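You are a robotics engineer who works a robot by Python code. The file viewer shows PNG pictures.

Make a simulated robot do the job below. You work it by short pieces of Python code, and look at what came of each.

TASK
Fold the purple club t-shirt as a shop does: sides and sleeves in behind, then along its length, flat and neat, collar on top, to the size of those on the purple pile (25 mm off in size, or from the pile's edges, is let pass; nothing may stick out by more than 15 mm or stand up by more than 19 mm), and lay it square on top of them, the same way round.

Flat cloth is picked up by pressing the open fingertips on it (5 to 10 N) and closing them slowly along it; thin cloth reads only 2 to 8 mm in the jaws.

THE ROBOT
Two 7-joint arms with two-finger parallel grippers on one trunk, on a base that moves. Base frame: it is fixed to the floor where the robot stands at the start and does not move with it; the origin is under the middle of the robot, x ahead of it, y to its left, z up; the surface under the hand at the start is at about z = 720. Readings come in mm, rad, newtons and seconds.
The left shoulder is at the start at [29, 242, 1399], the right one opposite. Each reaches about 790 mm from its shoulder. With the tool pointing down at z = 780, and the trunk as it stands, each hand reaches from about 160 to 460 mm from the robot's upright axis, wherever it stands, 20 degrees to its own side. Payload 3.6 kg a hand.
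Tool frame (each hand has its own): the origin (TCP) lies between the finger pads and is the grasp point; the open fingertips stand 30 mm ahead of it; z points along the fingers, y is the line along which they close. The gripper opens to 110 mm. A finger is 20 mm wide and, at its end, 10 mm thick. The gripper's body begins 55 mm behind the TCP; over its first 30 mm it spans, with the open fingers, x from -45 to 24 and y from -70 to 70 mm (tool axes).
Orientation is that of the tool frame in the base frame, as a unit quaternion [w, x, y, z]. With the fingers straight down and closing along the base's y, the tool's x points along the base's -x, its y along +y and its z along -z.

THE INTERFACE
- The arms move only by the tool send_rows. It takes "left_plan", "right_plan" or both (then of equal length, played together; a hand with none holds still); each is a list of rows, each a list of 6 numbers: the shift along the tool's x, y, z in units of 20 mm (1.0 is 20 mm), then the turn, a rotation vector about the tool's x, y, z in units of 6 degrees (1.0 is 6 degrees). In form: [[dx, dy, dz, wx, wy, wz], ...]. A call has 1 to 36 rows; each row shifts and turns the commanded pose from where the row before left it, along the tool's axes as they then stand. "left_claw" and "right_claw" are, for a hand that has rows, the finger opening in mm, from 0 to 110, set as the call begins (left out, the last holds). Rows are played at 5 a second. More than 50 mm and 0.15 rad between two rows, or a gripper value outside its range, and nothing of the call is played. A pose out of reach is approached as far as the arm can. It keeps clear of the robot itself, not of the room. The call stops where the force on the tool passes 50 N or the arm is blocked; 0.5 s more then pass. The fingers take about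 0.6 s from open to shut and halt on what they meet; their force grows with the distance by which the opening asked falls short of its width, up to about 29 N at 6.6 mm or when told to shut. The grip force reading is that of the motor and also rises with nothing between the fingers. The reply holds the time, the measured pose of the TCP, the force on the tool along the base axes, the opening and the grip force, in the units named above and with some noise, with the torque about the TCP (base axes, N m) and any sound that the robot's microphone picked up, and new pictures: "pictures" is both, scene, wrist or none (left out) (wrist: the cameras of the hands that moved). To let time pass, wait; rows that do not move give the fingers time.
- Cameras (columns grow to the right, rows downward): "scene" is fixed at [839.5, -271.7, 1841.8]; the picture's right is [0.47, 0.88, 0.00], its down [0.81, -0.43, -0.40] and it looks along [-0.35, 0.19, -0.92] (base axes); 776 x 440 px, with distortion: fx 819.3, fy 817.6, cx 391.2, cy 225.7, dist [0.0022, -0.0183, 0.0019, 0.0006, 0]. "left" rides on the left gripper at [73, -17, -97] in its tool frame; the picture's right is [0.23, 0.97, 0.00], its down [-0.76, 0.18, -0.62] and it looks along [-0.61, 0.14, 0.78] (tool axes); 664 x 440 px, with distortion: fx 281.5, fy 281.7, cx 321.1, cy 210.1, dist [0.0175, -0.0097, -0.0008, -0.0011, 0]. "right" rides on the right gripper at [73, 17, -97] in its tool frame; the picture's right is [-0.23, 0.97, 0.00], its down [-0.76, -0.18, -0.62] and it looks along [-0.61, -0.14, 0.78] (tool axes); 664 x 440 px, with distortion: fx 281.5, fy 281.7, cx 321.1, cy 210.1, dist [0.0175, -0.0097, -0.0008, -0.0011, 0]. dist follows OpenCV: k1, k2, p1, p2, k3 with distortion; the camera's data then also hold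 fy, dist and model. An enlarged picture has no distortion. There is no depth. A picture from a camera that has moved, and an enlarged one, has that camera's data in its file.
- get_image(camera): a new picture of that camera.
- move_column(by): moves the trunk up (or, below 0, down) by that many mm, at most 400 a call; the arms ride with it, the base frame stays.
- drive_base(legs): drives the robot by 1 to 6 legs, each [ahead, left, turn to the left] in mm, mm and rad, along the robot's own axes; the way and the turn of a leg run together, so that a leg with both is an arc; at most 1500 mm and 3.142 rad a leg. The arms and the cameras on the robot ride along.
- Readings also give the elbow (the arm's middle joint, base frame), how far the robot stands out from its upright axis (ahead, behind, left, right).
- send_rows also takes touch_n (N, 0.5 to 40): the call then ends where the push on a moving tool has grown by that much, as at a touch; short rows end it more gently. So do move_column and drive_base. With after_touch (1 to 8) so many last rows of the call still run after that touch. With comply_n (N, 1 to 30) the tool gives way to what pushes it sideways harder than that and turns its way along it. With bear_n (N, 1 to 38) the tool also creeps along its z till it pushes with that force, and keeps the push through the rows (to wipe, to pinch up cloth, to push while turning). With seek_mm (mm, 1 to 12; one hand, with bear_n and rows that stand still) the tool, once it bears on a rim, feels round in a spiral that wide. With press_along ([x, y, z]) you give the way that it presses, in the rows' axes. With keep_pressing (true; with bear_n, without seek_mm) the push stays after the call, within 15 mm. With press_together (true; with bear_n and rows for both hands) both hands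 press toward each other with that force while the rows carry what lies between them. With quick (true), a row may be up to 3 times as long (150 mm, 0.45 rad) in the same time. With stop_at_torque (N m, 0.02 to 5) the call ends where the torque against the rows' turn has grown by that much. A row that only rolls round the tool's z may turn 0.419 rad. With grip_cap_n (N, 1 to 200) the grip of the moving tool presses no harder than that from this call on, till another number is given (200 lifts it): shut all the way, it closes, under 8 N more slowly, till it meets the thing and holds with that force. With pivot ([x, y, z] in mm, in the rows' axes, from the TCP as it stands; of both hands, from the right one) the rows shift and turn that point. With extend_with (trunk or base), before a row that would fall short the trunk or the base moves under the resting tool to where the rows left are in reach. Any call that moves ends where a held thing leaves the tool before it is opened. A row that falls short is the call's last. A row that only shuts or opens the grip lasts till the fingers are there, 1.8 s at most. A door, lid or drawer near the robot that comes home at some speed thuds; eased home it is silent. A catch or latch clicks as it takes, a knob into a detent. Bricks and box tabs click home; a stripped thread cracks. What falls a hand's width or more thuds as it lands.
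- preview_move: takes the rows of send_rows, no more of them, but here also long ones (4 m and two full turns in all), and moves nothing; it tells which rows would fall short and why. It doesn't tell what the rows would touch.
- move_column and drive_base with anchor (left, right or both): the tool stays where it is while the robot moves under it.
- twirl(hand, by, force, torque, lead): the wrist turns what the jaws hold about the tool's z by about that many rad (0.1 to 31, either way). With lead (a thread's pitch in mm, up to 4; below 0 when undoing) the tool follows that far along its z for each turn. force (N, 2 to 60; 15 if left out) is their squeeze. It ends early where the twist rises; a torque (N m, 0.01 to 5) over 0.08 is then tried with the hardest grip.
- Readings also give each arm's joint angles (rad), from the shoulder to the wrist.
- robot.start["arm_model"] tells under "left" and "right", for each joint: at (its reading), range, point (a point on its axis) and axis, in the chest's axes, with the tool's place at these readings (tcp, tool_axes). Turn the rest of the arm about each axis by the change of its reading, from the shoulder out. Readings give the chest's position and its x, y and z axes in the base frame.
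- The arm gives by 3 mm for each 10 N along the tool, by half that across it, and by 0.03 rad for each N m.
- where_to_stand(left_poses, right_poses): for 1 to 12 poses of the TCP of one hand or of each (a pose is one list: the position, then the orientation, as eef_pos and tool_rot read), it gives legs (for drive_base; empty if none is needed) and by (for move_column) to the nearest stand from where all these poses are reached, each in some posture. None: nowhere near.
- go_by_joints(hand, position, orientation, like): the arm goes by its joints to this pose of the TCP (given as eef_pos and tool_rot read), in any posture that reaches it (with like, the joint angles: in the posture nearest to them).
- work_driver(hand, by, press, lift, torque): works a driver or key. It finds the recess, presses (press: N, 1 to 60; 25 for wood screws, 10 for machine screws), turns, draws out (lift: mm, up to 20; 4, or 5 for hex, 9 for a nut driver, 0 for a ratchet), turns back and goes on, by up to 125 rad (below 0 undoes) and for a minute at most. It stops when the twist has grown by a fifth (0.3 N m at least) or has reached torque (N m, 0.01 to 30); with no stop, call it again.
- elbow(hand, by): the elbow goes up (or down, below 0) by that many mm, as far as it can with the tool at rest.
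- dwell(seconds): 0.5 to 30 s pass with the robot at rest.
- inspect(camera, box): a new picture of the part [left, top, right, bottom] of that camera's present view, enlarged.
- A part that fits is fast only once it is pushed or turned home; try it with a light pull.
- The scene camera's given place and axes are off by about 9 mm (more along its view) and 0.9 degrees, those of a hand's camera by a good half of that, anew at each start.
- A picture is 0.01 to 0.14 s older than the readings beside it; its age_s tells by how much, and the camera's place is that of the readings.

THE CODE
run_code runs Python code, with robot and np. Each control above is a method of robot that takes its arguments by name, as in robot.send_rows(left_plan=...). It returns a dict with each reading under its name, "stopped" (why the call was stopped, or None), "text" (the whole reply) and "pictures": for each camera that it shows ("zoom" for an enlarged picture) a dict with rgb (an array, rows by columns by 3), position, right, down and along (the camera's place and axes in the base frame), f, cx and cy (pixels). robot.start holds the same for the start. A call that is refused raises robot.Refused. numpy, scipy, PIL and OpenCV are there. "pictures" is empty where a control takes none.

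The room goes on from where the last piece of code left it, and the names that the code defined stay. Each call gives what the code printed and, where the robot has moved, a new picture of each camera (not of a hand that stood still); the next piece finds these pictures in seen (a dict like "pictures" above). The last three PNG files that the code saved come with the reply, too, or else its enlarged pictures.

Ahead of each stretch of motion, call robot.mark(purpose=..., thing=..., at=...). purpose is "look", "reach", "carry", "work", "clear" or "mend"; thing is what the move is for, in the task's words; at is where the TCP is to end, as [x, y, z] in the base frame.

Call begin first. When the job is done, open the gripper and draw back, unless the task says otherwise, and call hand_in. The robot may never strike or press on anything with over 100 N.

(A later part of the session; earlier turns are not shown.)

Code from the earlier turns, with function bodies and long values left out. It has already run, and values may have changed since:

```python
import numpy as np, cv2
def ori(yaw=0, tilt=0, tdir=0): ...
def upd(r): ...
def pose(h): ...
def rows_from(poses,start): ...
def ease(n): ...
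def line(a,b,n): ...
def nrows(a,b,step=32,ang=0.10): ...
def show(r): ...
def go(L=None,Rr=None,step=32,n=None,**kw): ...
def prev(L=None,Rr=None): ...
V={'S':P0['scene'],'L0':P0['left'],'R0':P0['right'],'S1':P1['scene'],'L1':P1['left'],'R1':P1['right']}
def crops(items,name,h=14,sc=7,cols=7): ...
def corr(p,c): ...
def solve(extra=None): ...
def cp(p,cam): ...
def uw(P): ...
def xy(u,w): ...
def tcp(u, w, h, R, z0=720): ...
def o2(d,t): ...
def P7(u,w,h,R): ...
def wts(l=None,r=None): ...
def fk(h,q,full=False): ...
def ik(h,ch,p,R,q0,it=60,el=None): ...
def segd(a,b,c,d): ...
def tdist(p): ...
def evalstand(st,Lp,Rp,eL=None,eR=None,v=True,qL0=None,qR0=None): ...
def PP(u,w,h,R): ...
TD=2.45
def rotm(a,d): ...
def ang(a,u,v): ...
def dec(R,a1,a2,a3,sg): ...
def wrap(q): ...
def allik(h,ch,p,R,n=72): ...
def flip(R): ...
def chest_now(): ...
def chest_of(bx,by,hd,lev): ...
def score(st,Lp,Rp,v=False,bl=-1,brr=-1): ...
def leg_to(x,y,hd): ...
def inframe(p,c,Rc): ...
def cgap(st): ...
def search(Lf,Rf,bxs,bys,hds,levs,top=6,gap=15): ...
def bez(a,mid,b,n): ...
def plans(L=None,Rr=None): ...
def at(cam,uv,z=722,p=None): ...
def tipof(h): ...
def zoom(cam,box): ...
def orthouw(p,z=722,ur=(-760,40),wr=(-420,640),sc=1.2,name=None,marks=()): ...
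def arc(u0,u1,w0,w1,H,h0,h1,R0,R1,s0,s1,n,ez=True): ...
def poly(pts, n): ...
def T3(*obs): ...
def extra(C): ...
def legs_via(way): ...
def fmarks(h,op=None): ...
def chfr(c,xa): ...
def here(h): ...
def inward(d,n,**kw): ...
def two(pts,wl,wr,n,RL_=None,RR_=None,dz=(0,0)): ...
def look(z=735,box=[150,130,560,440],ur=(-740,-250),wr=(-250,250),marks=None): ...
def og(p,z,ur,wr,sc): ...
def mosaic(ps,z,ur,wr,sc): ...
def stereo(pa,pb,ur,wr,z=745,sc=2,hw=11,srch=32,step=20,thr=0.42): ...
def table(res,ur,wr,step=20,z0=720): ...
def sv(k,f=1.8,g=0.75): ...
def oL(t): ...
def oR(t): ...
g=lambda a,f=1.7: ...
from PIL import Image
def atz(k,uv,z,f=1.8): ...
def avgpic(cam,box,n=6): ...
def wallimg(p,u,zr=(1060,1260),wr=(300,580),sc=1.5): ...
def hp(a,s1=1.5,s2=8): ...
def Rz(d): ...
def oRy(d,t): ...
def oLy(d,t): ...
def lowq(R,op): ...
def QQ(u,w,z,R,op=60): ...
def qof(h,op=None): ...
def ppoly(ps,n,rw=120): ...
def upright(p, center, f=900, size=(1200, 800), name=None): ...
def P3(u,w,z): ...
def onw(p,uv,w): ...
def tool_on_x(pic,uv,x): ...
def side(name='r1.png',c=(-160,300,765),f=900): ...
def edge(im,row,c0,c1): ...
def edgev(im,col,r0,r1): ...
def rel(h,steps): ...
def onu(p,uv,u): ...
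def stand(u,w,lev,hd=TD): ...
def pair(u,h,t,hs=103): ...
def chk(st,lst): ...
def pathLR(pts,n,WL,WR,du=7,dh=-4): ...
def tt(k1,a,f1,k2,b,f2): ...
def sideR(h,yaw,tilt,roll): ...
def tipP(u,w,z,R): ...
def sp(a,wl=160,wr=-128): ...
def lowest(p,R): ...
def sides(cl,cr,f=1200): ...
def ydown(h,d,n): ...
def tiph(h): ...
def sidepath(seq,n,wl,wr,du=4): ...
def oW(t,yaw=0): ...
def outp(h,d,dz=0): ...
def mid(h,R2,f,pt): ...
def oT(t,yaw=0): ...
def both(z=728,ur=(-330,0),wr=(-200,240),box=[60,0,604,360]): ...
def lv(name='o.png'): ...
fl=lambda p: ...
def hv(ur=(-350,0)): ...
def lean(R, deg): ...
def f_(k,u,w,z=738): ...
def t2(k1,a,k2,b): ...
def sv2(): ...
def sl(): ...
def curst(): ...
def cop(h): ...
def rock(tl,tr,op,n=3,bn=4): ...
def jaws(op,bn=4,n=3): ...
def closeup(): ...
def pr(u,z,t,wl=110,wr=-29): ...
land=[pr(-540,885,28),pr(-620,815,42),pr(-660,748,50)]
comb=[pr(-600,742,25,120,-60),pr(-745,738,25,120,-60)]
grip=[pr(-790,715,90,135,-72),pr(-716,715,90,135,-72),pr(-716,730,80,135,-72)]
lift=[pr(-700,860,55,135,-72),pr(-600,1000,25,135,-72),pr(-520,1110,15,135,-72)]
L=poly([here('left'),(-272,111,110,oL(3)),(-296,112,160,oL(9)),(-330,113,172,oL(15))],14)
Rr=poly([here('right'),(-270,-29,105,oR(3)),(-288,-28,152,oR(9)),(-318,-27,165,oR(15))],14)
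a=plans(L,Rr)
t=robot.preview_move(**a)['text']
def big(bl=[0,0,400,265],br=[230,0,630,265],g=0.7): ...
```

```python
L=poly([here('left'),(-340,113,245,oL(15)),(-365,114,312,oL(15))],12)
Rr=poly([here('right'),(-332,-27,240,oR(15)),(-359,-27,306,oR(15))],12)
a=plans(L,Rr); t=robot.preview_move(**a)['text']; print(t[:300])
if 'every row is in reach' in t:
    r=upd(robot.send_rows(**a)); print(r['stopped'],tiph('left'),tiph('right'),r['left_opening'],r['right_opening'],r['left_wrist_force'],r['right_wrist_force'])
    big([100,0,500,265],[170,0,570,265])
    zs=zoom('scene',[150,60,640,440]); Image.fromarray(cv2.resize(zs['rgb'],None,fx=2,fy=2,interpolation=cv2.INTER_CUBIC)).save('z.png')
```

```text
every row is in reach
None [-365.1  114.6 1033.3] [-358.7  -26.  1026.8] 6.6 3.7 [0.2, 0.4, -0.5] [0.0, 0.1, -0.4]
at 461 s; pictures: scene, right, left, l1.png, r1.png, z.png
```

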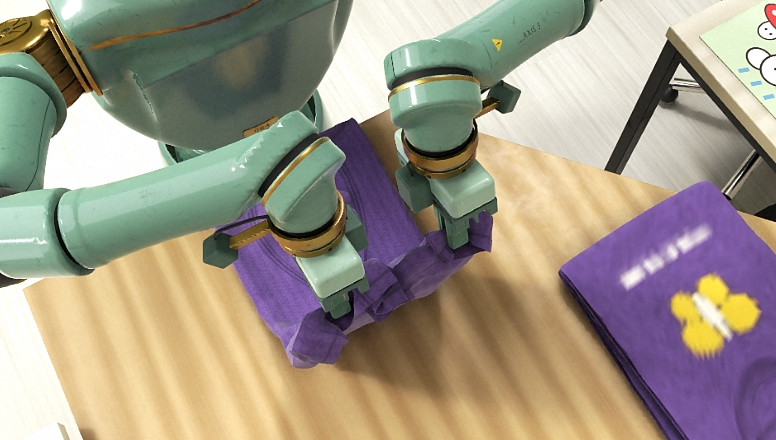

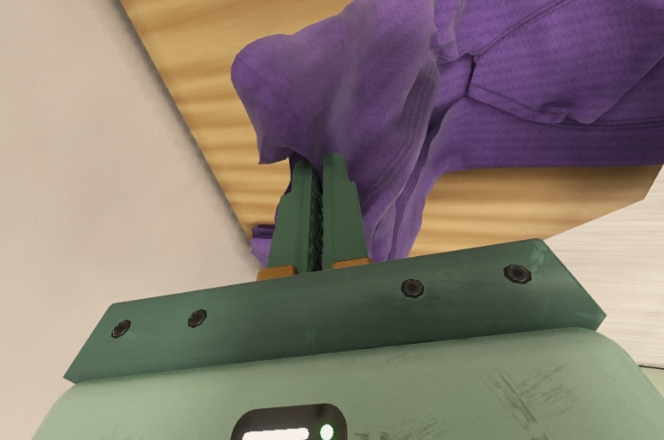

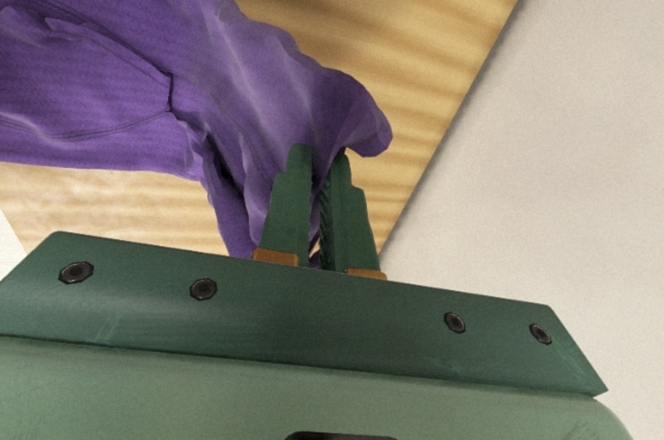

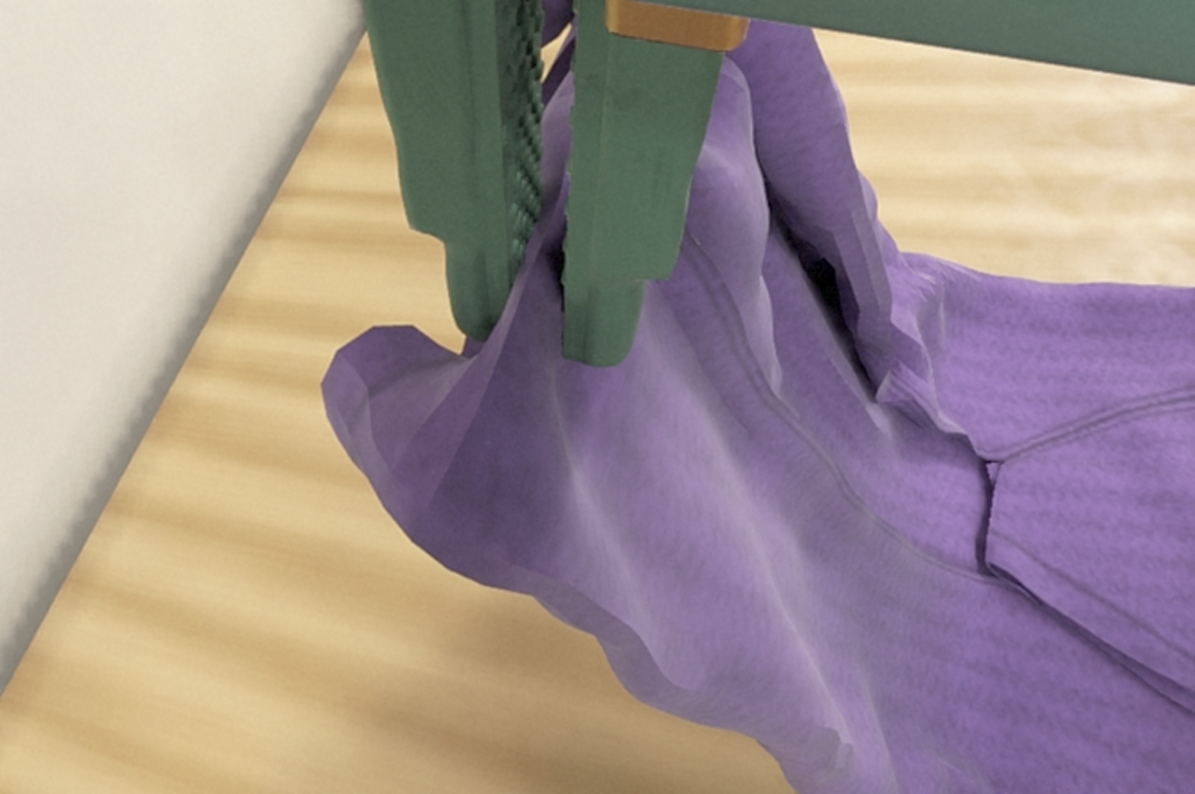

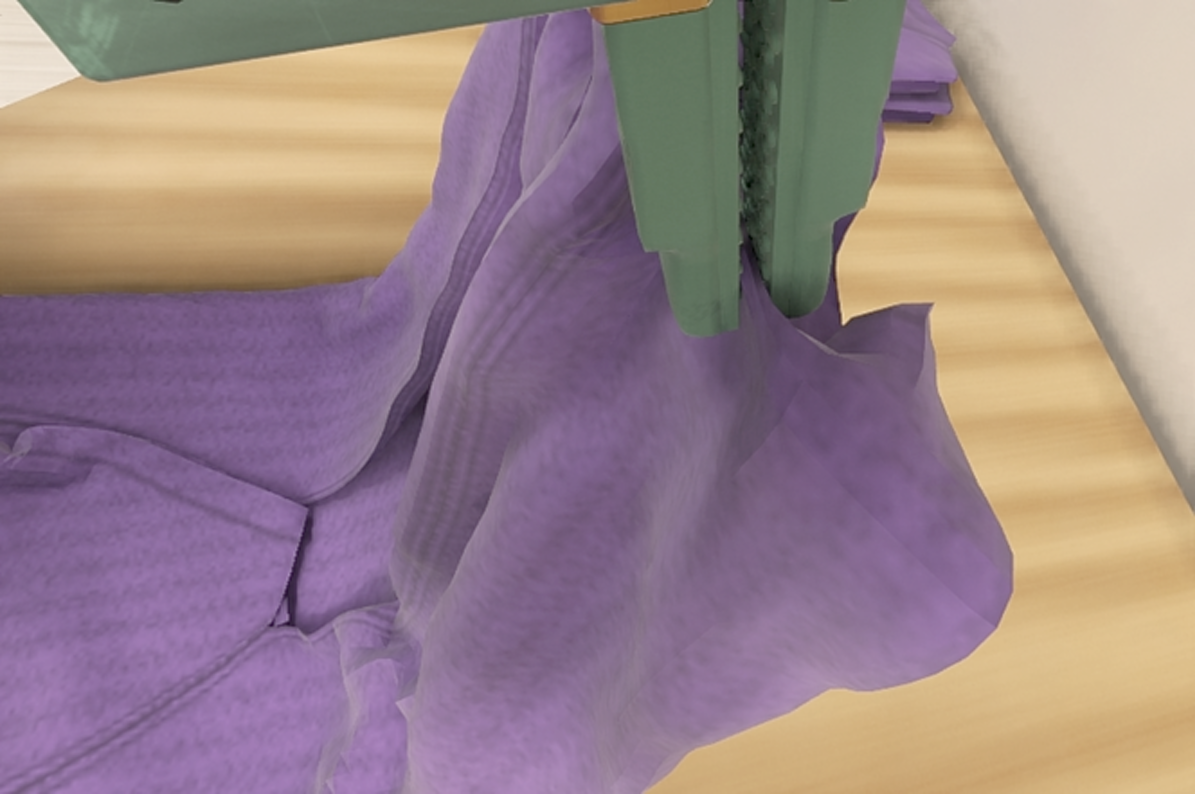

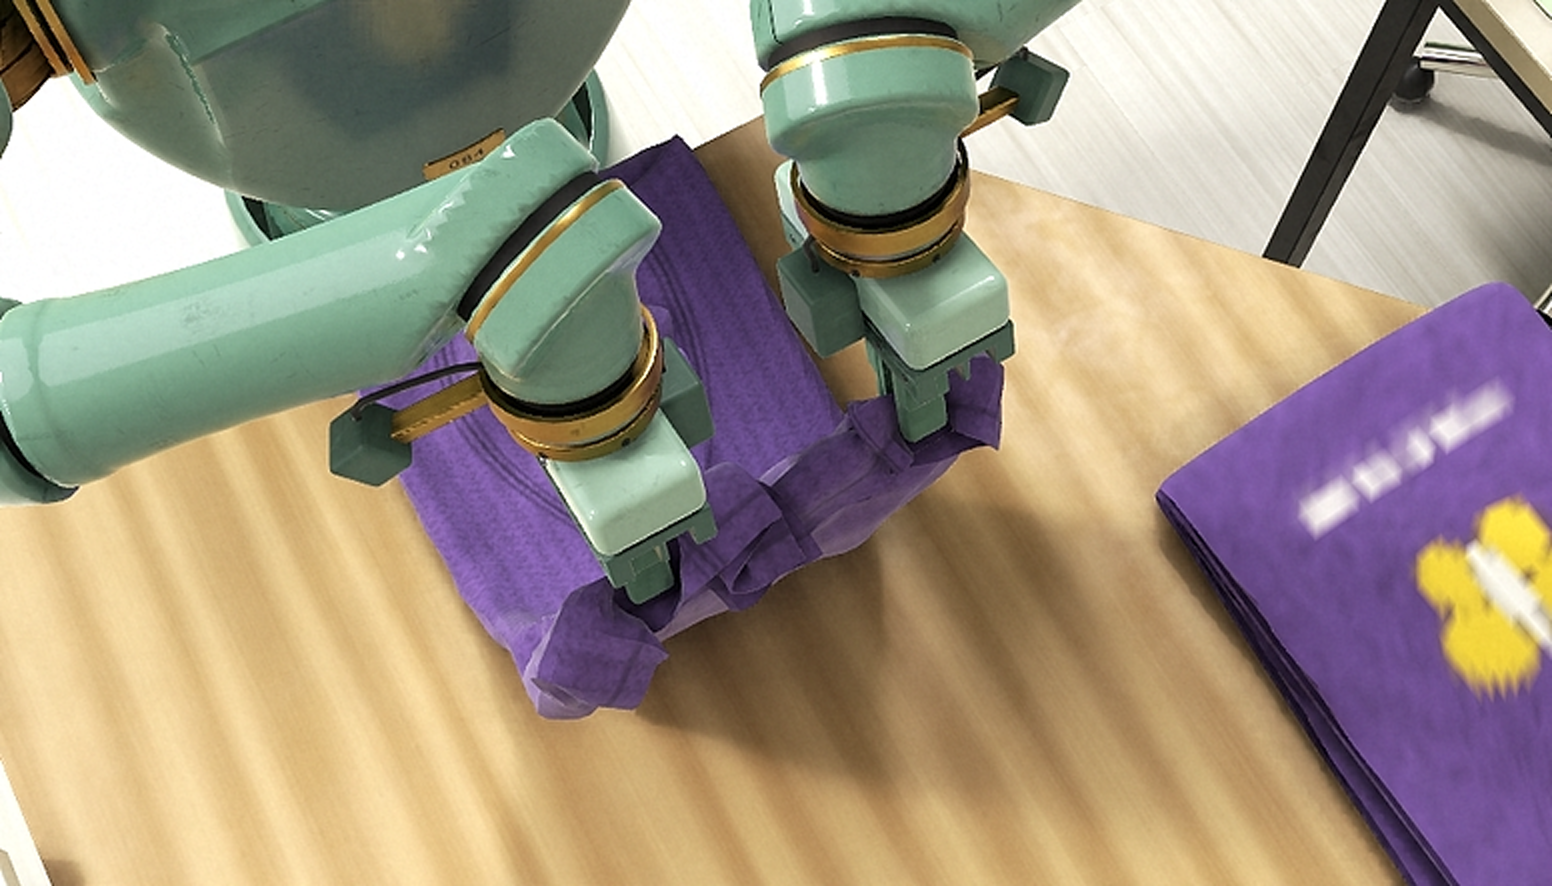

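```python
L=poly([here('left'),(-335,114,250,oL(18)),(-322,114,190,oL(22)),(-330,115,168,oL(25))],12)
Rr=poly([here('right'),(-326,-26,243,oR(18)),(-311,-26,183,oR(22)),(-318,-25,161,oR(25))],12)
a=plans(L,Rr); t=robot.preview_move(**a)['text']; print(t[:300])
if 'every row is in reach' in t:
    r=upd(robot.send_rows(**a)); print(r['stopped'],tiph('left'),tiph('right'),r['left_opening'],r['right_opening'])
    x,y=xy(-1185,37); lg=legs_via([(x,y,2.6)]); print(lg)
    r=upd(robot.drive_base(legs=lg)); show(r); print(tiph('left'),tiph('right'))
    big([100,0,664,375],[0,0,564,375])
    zs=look(z=735,box=[150,60,640,440],ur=(-770,-250),wr=(-220,280),marks=[[(-720,162),(-50,162)],[(-720,-106),(-50,-106)]])
```

```text
every row is in reach
None [-330.4  114.1  889.6] [-318.2  -26.   883.4] 6.6 3.7
chest gaps [85, 110, 135, 159, 184, 209, 233, 258, 283, 307]
[[-246.50628420701642, 1.1935189338459542, -0.0016214394481474312]]
t 466.1 stopped: None
left [341.9 -80.7 916.1] z [ 0.42  0.02 -0.91] y [0.91 0.04 0.42] F [0.5, 0.5, -0.7] open 6.6 grip 23.6 elbow [158.8, 181.1, 1031.9] q [1.899, 0.426, -1.368, 1.778, 1.876, -2.04, 0.408]
right [ 360.5 -220.3  909.4] z [ 0.42  0.02 -0.91] y [-0.91 -0.05 -0.42] F [0.2, 0.0, -0.4] open 3.7 grip 28.2 elbow [195.1, -499.9, 1056.1] q [1.995, 0.401, -1.511, 1.721, 1.852, -1.878, 0.344]
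base [-249.9, -188.2, 0.056] chest [-135.9, -179.4, 1031.0] [0.9457, 0.0489, -0.3214] travel [-145.0, 618.0] out [640.0, 320.0, 410.0, 390.0]
[-574.9  115.4  888.8] [-562.2  -24.9  882.2]
at 467 s; pictures: scene, right, left, r1.png, o.png, z.png
```

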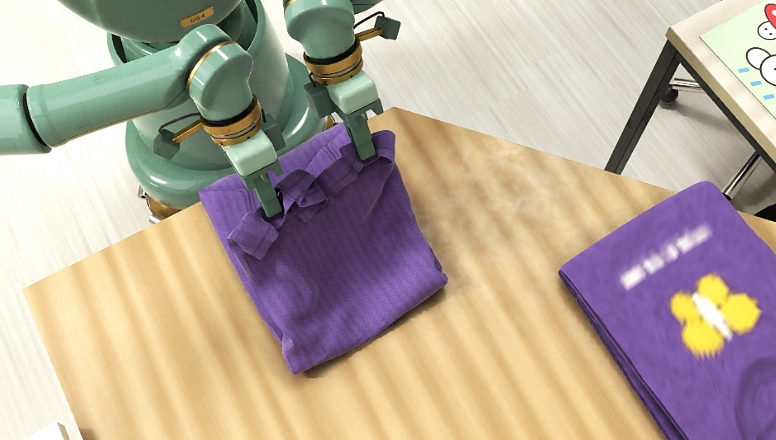

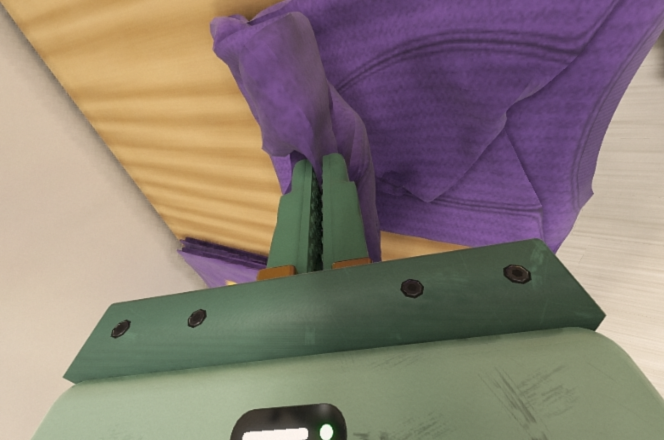

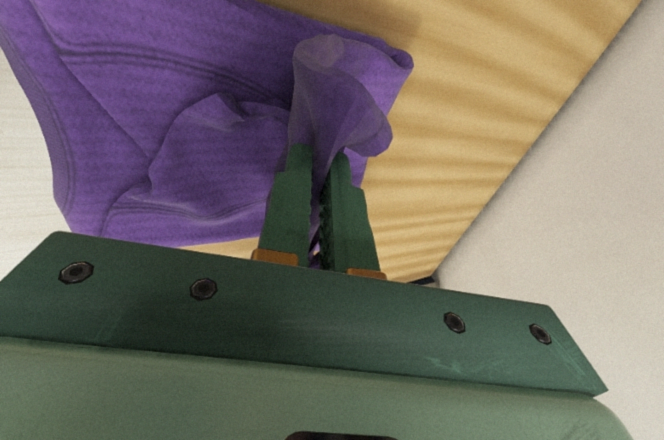

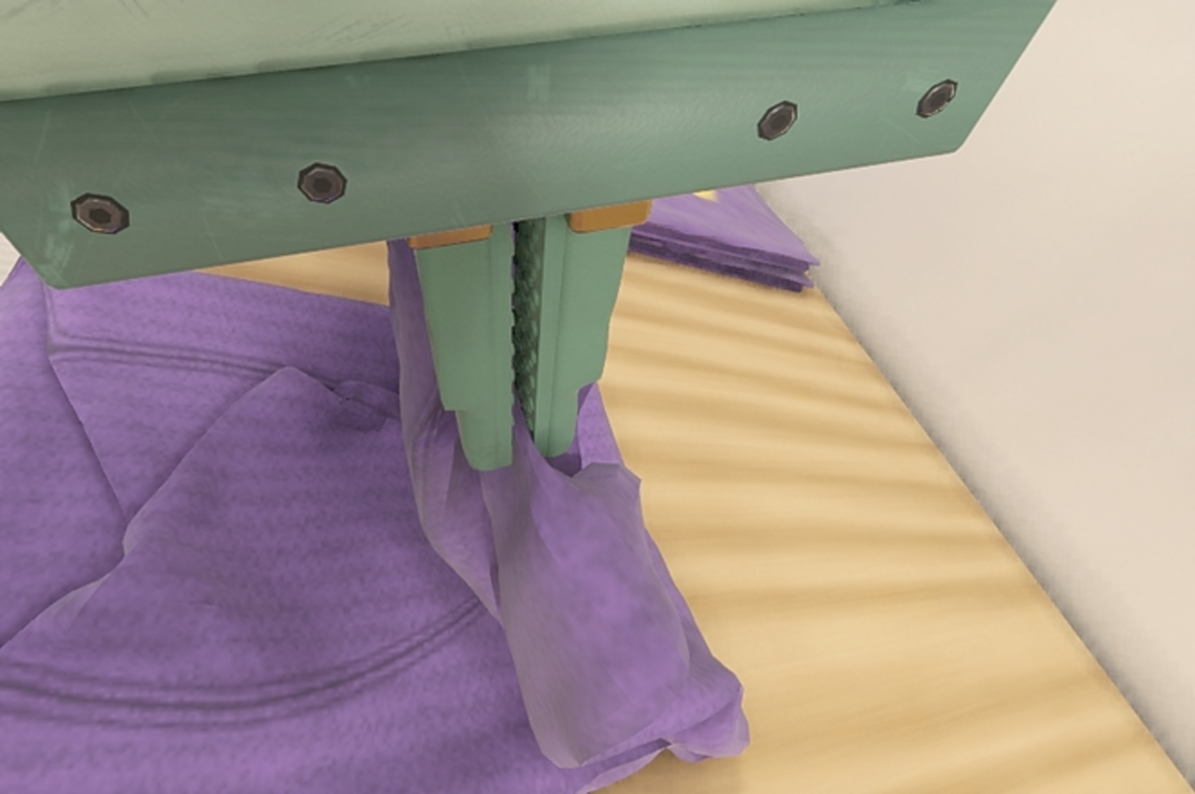

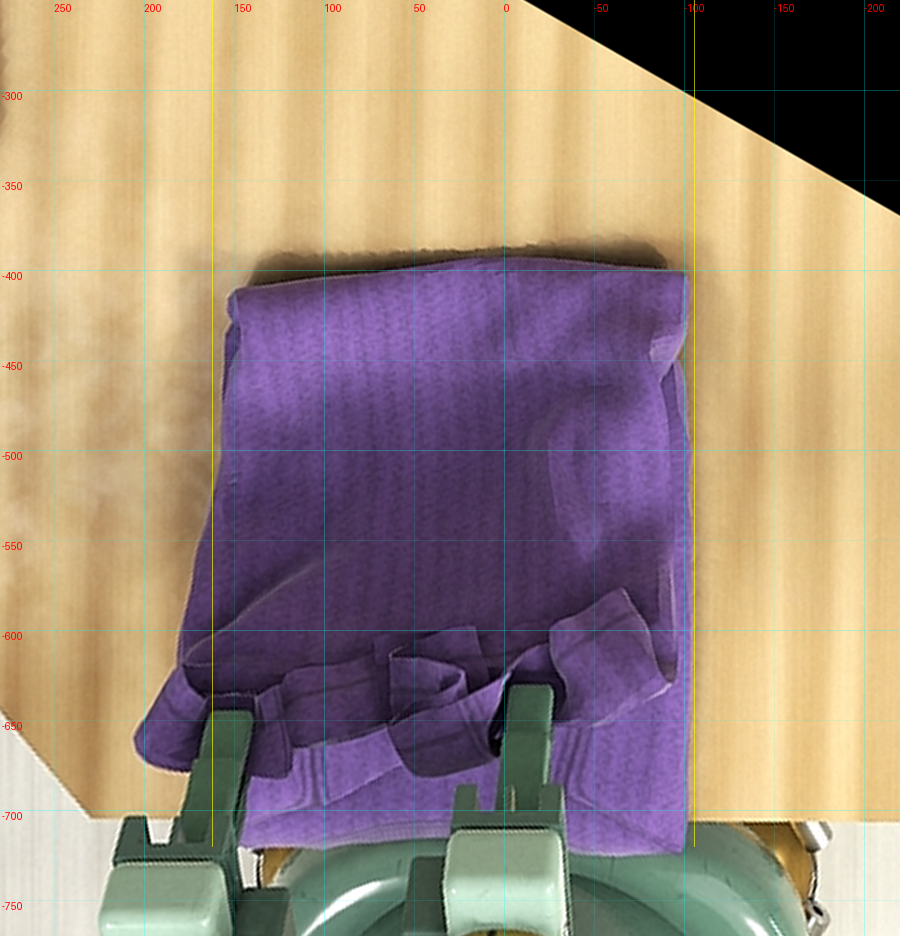

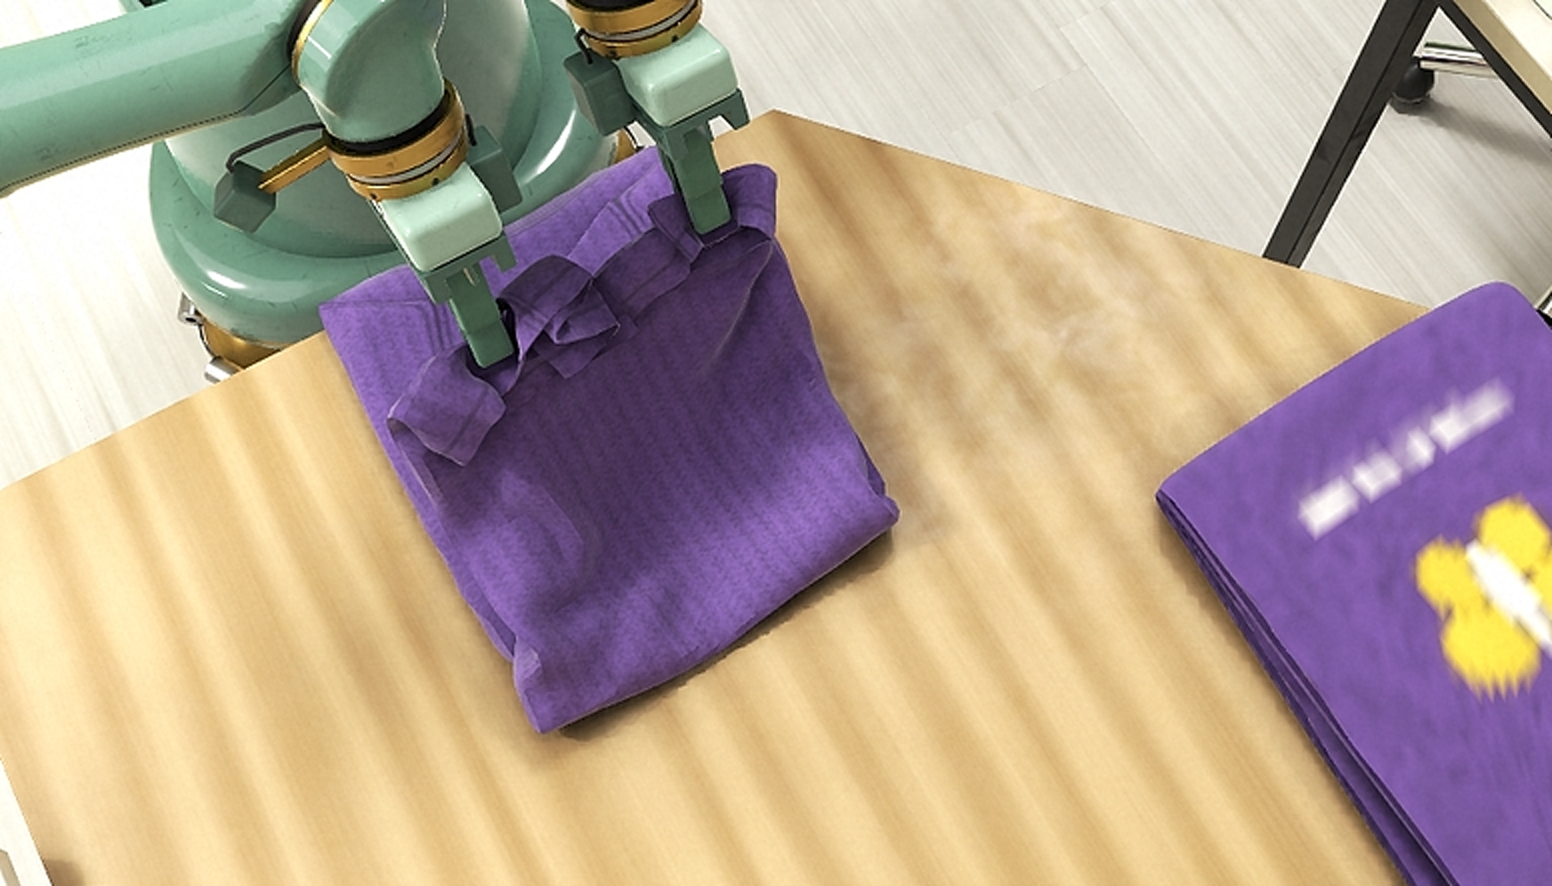

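```python
L=poly([here('left'),(-620,116,108,oL(38)),(-648,117,56,oL(48)),(-659,117,28,oL(52))],12)
Rr=poly([here('right'),(-604,-25,104,oR(38)),(-631,-25,55,oR(48)),(-642,-25,29,oR(52))],12)
a=plans(L,Rr); t=robot.preview_move(**a)['text']; print(t[:300],lowest(*L[-1]),lowest(*Rr[-1]))
if 'every row is in reach' in t:
    r=upd(robot.send_rows(**a)); print(r['stopped'],tiph('left'),tiph('right'),r['left_opening'],r['right_opening'],r['left_wrist_force'],r['right_wrist_force'])
    sides((-640,120,745),(-630,-40,745),f=800)
    zs=zoom('scene',[170,80,490,400]); orthouw(zs,z=740,ur=(-780,-350),wr=(-160,220),sc=2.4,name='o.png')
```

```text
every row is in reach [[-769.0, 72.0, 749.0], [-769.0, 141.0, 749.0]] [[-752.0, 20.0, 750.0], [-752.0, -49.0, 750.0]]
None [-659.5  116.8  753.3] [-642.2  -25.1  754.2] 6.4 3.7 [0.7, 0.2, -0.2] [-0.2, 0.0, 0.3]
at 470 s; pictures: scene, right, left, l1.png, r1.png, o.png
```

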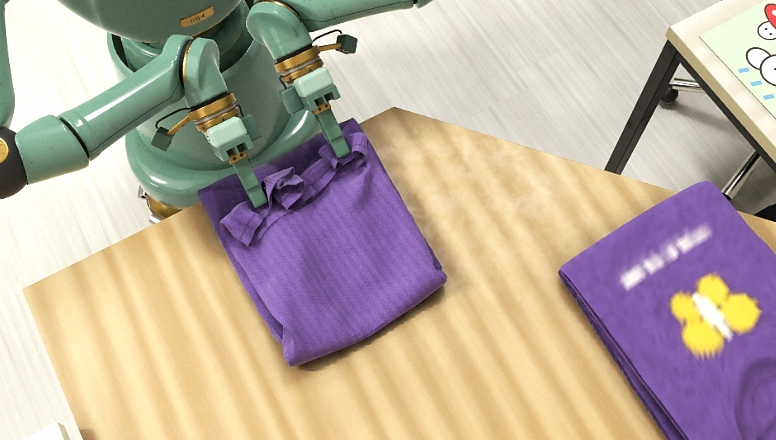

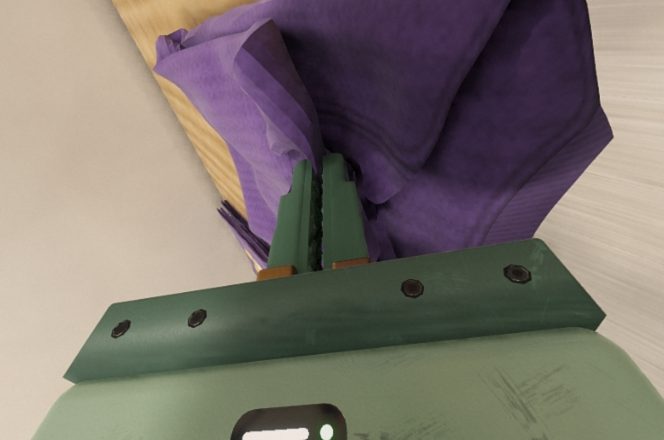

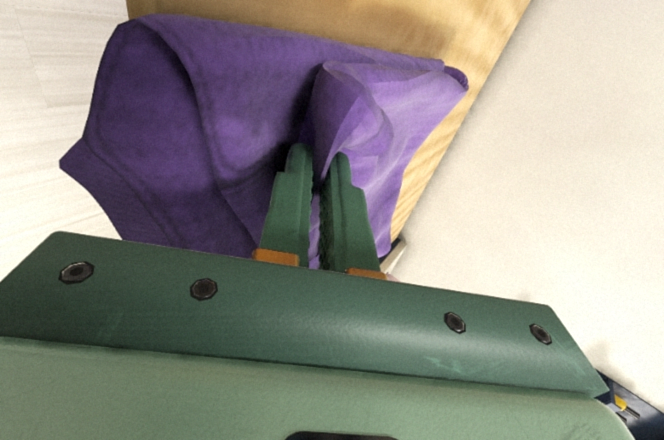

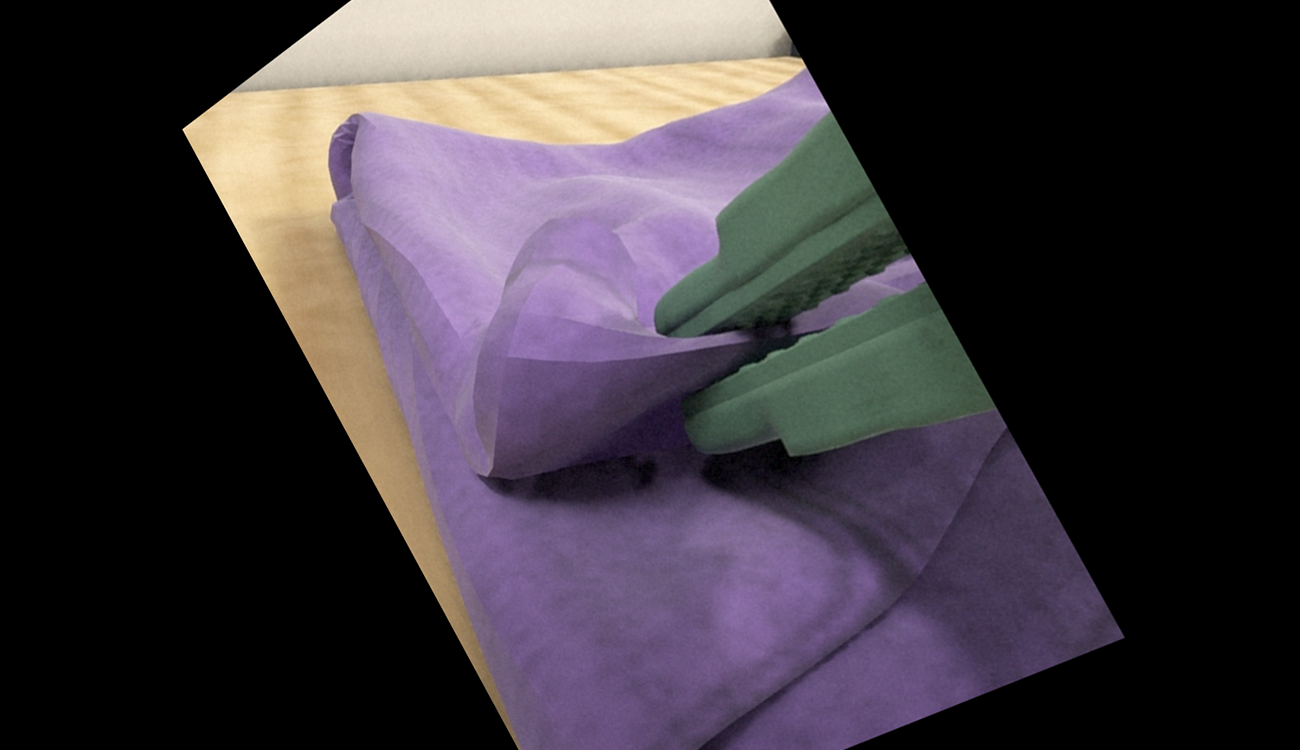

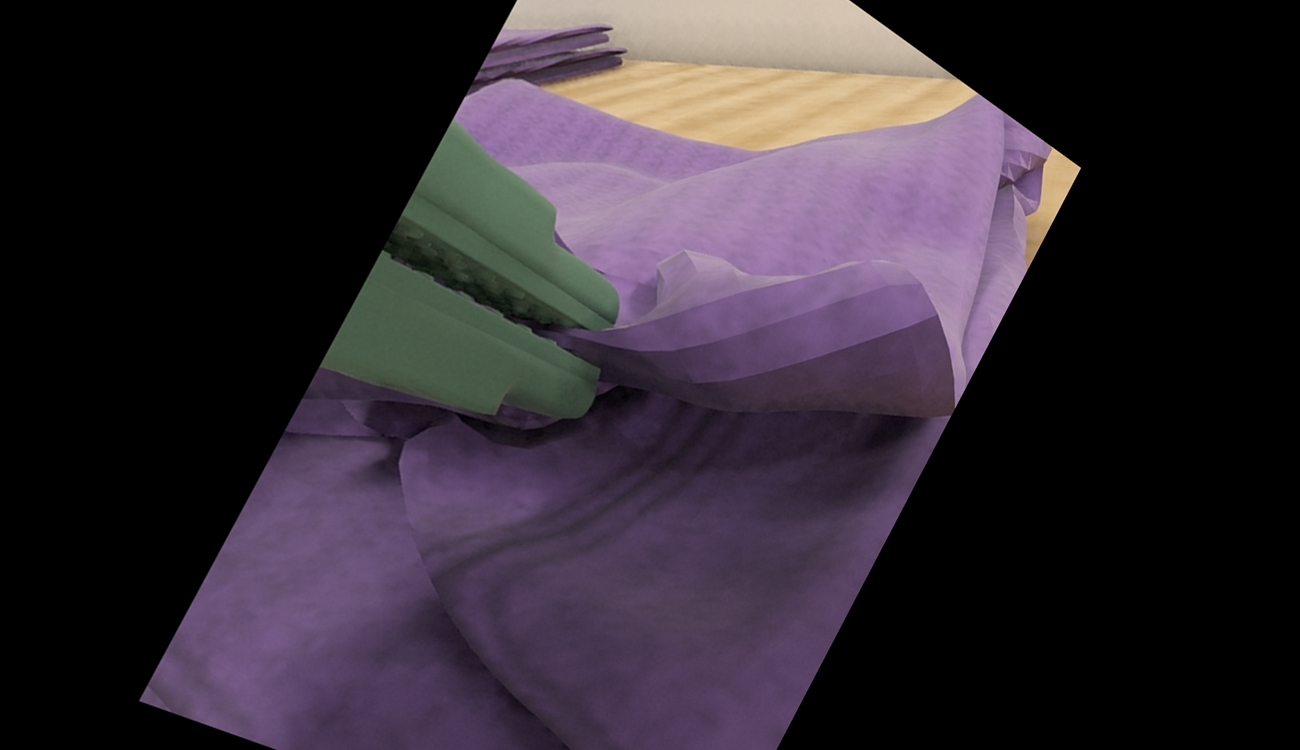

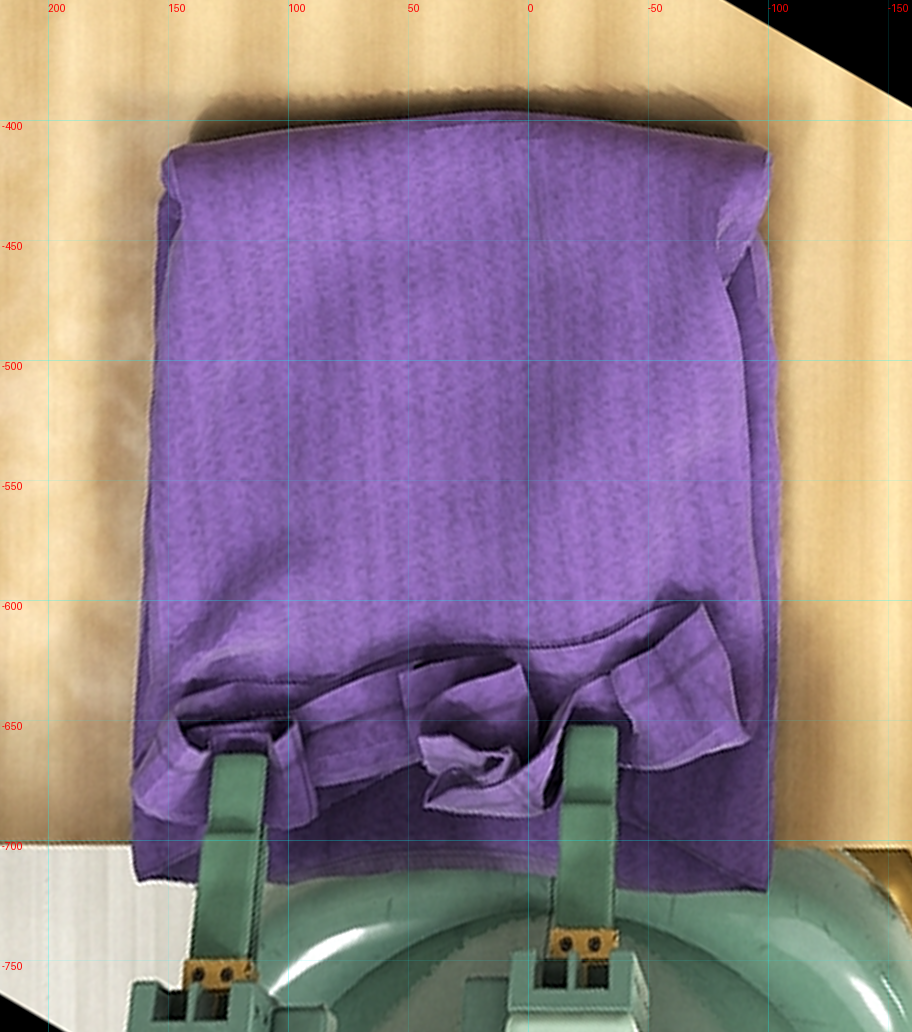

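```python
robot.mark(purpose='clear',thing='hem of the purple t-shirt',at=list(P3(-700,45,810)))
def outs(h,o,w,w2,R2):
    c=tiph(h); u=c[0]
    return [pose(h)]+ppoly([pose(h),tipP(u-4,w,760,o(54)),tipP(u-32,w,768,o(54)),tipP(u-48,w,790,o(50)),tipP(-690,w2,835,R2)],12)
L=outs('left',oL,117,122,oLy(35,32)); Rr=outs('right',oR,-25,-50,oRy(-35,32))
a=plans(L,Rr); t=robot.preview_move(**a)['text']; print(t[:300])
if 'every row is in reach' in t:
    r=upd(robot.send_rows(**a,left_claw=34,right_claw=34)); print(r['stopped'],tiph('left'),tiph('right'))
    zs=avgpic('scene',[170,80,490,400],3); zs['rgb']=zs['rgb'].astype(np.uint8); orthouw(zs,z=740,ur=(-780,-350),wr=(-160,220),sc=2.4,name='o.png')
    big([100,0,560,305],[100,0,560,305])
```

```text
left hand would fall short: row 8, 9 (row 8: the arm would meet the other arm; short by 6.0 mm and 0.07 rad; another posture of the arm reaches the last pose; with extend_with the robot looks for a place from which the rows are in reach)
right hand would fall short: row 9 (row 9: the arm would meet
at 470 s; pictures: scene
```

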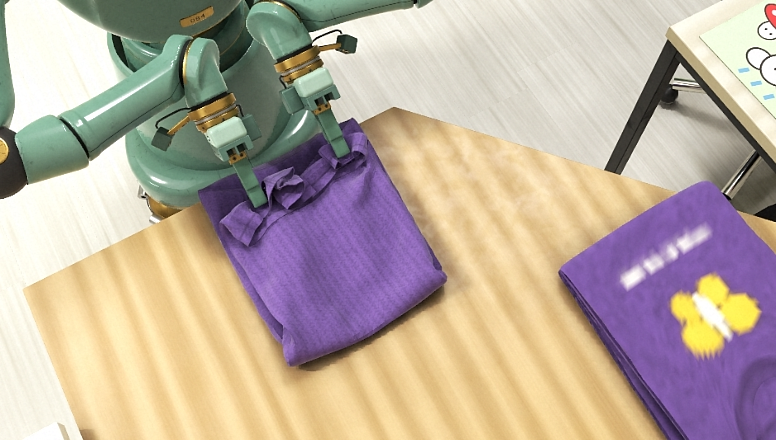

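```python
L=outs('left',oL,117,124,ori(TD-90+15,34,TD)); Rr=outs('right',oR,-25,-52,ori(TD+90-15,34,TD))
a=plans(L,Rr); t=robot.preview_move(**a)['text']; print(t[:300])
if 'every row is in reach' in t:
    r=upd(robot.send_rows(**a,left_claw=34,right_claw=34)); print(r['stopped'],tiph('left'),tiph('right'))
    zs=avgpic('scene',[170,80,490,400],3); zs['rgb']=zs['rgb'].astype(np.uint8); orthouw(zs,z=740,ur=(-780,-350),wr=(-160,220),sc=2.4,name='o.png')
    big([100,0,560,305],[100,0,560,305])
```

```text
every row is in reach
None [-690.   124.5  834.8] [-690.5  -51.5  835. ]
at 474 s; pictures: scene, right, left, o.png, l1.png, r1.png
```

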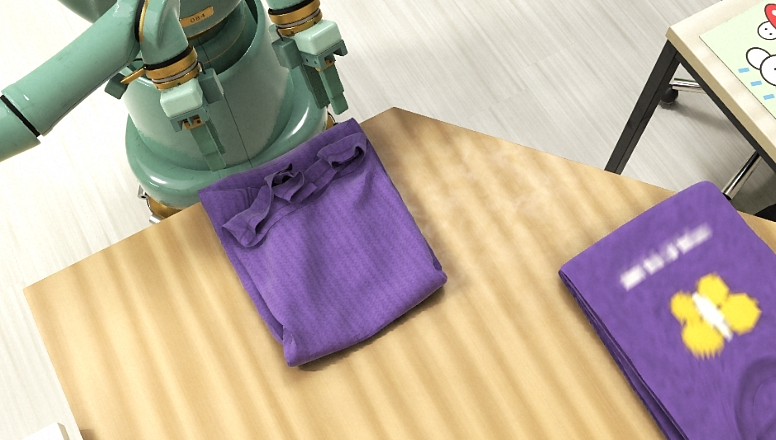

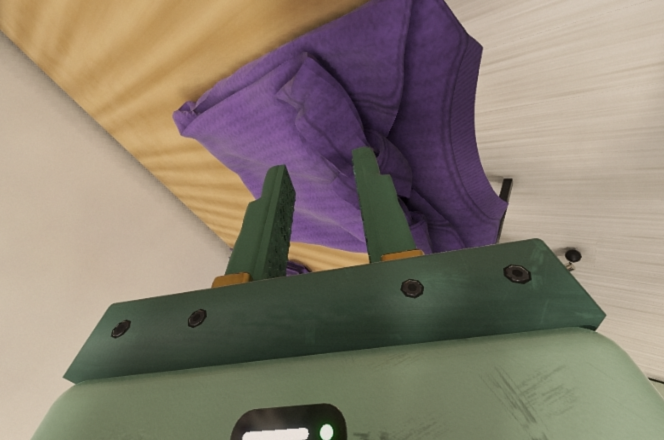

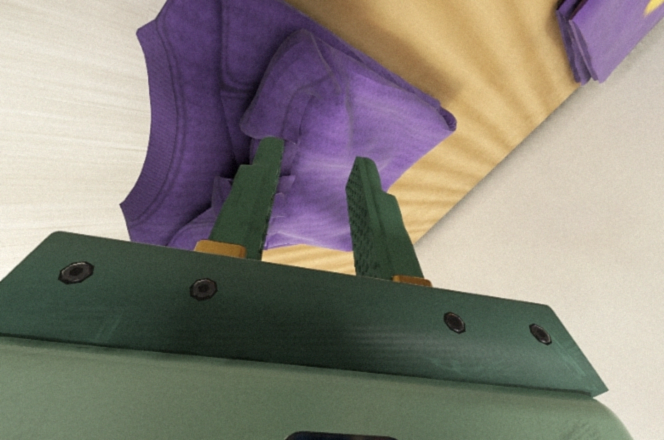

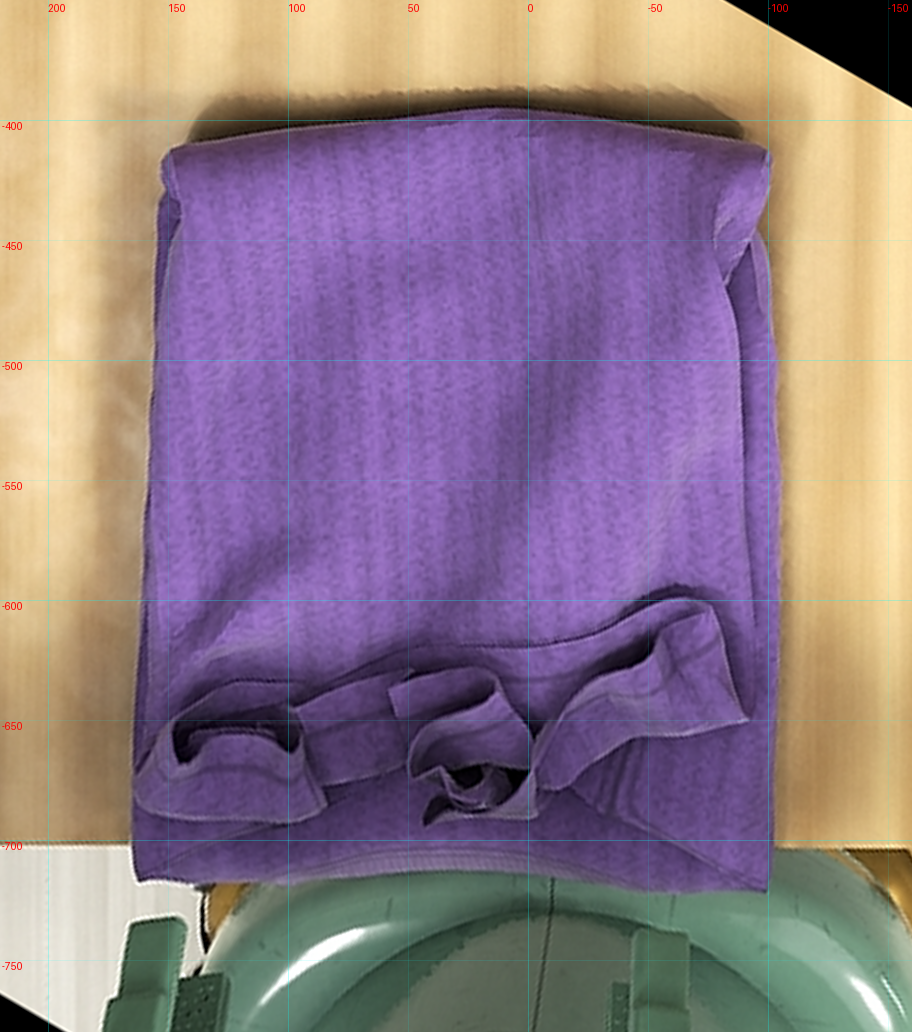

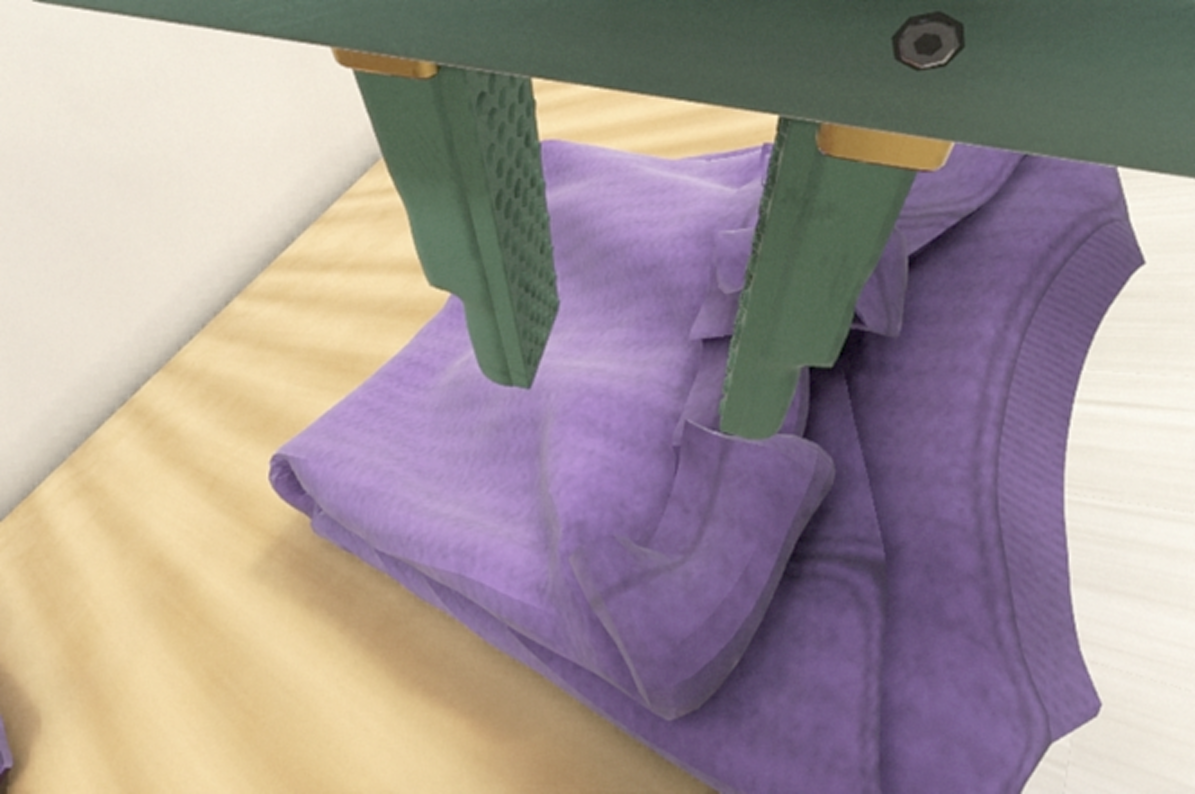

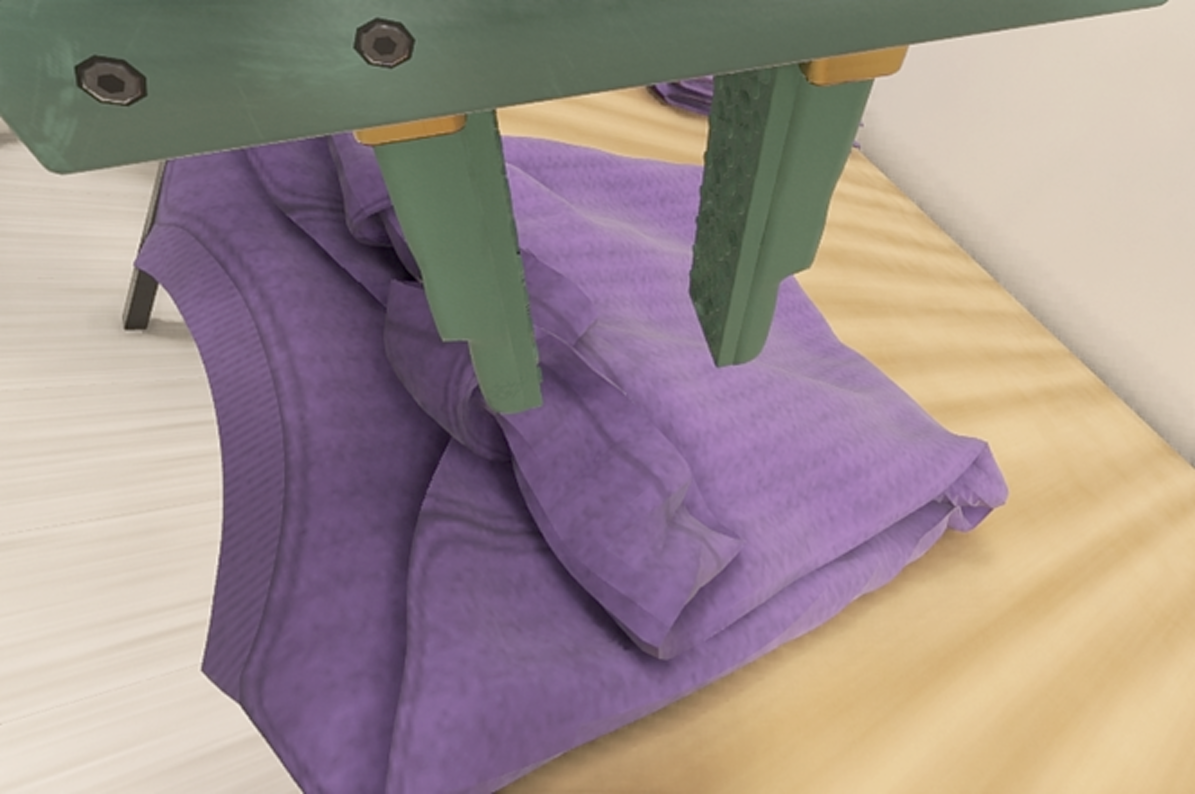

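```python
robot.mark(purpose='work',thing='stroke the hem of the purple t-shirt out flat',at=list(P3(-745,40,766)))
RV=oW(3,0)
def stroke(w,u0,z0,w1): return ppoly([tipP(u0,w,772,RV),tipP(u0-4,w,z0+2,RV),tipP(u0-20,w,z0,RV),tipP(-670,w,z0-1,RV),tipP(-725,w,735,RV),tipP(-748,w,733,RV),tipP(-768,w,765,RV),tipP(-775,w1,815,RV)],20)
La=ppoly([pose('left'),tipP(-640,140,825,ori(TD-35,16,TD)),tipP(-592,102,790,RV),tipP(-592,102,772,RV)],14)
Ra=ppoly([pose('right'),tipP(-630,-95,830,ori(TD+35,16,TD)),tipP(-565,-75,800,RV)],14)
L=La+stroke(102,-592,739,165); Rr=Ra+[Ra[-1]]*5+line(Ra[-1],tipP(-568,-21,772,RV),5)+stroke(-21,-568,740,-80)
n=len(Rr); L=L+[L[-1]]*(n-len(L)); print(n)
gap=[(round(uw(l[0])[0]-uw(r_[0])[0]),round(uw(l[0])[1]-uw(r_[0])[1])) for l,r_ in zip(L,Rr)]; print(gap[12::2])
a=plans(L[:14],Rr[:14]); print(robot.preview_move(**a)['text'][:300])
a2=plans([L[6],L[13]]+L[14:],[Rr[6],Rr[13]]+Rr[14:]); print(robot.preview_move(**a2)['text'][:500])
```

```text
44
[(-20, 179), (-28, 177), (-32, 177), (-61, 177), (-94, 157), (-129, 131), (-165, 123), (-185, 123), (-163, 138), (-129, 161), (-92, 179), (-52, 186), (-20, 186), (-6, 195), (-3, 219), (-1, 238)]
every row is in reach
every row is in reach
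at 474 s; pictures: scene
```

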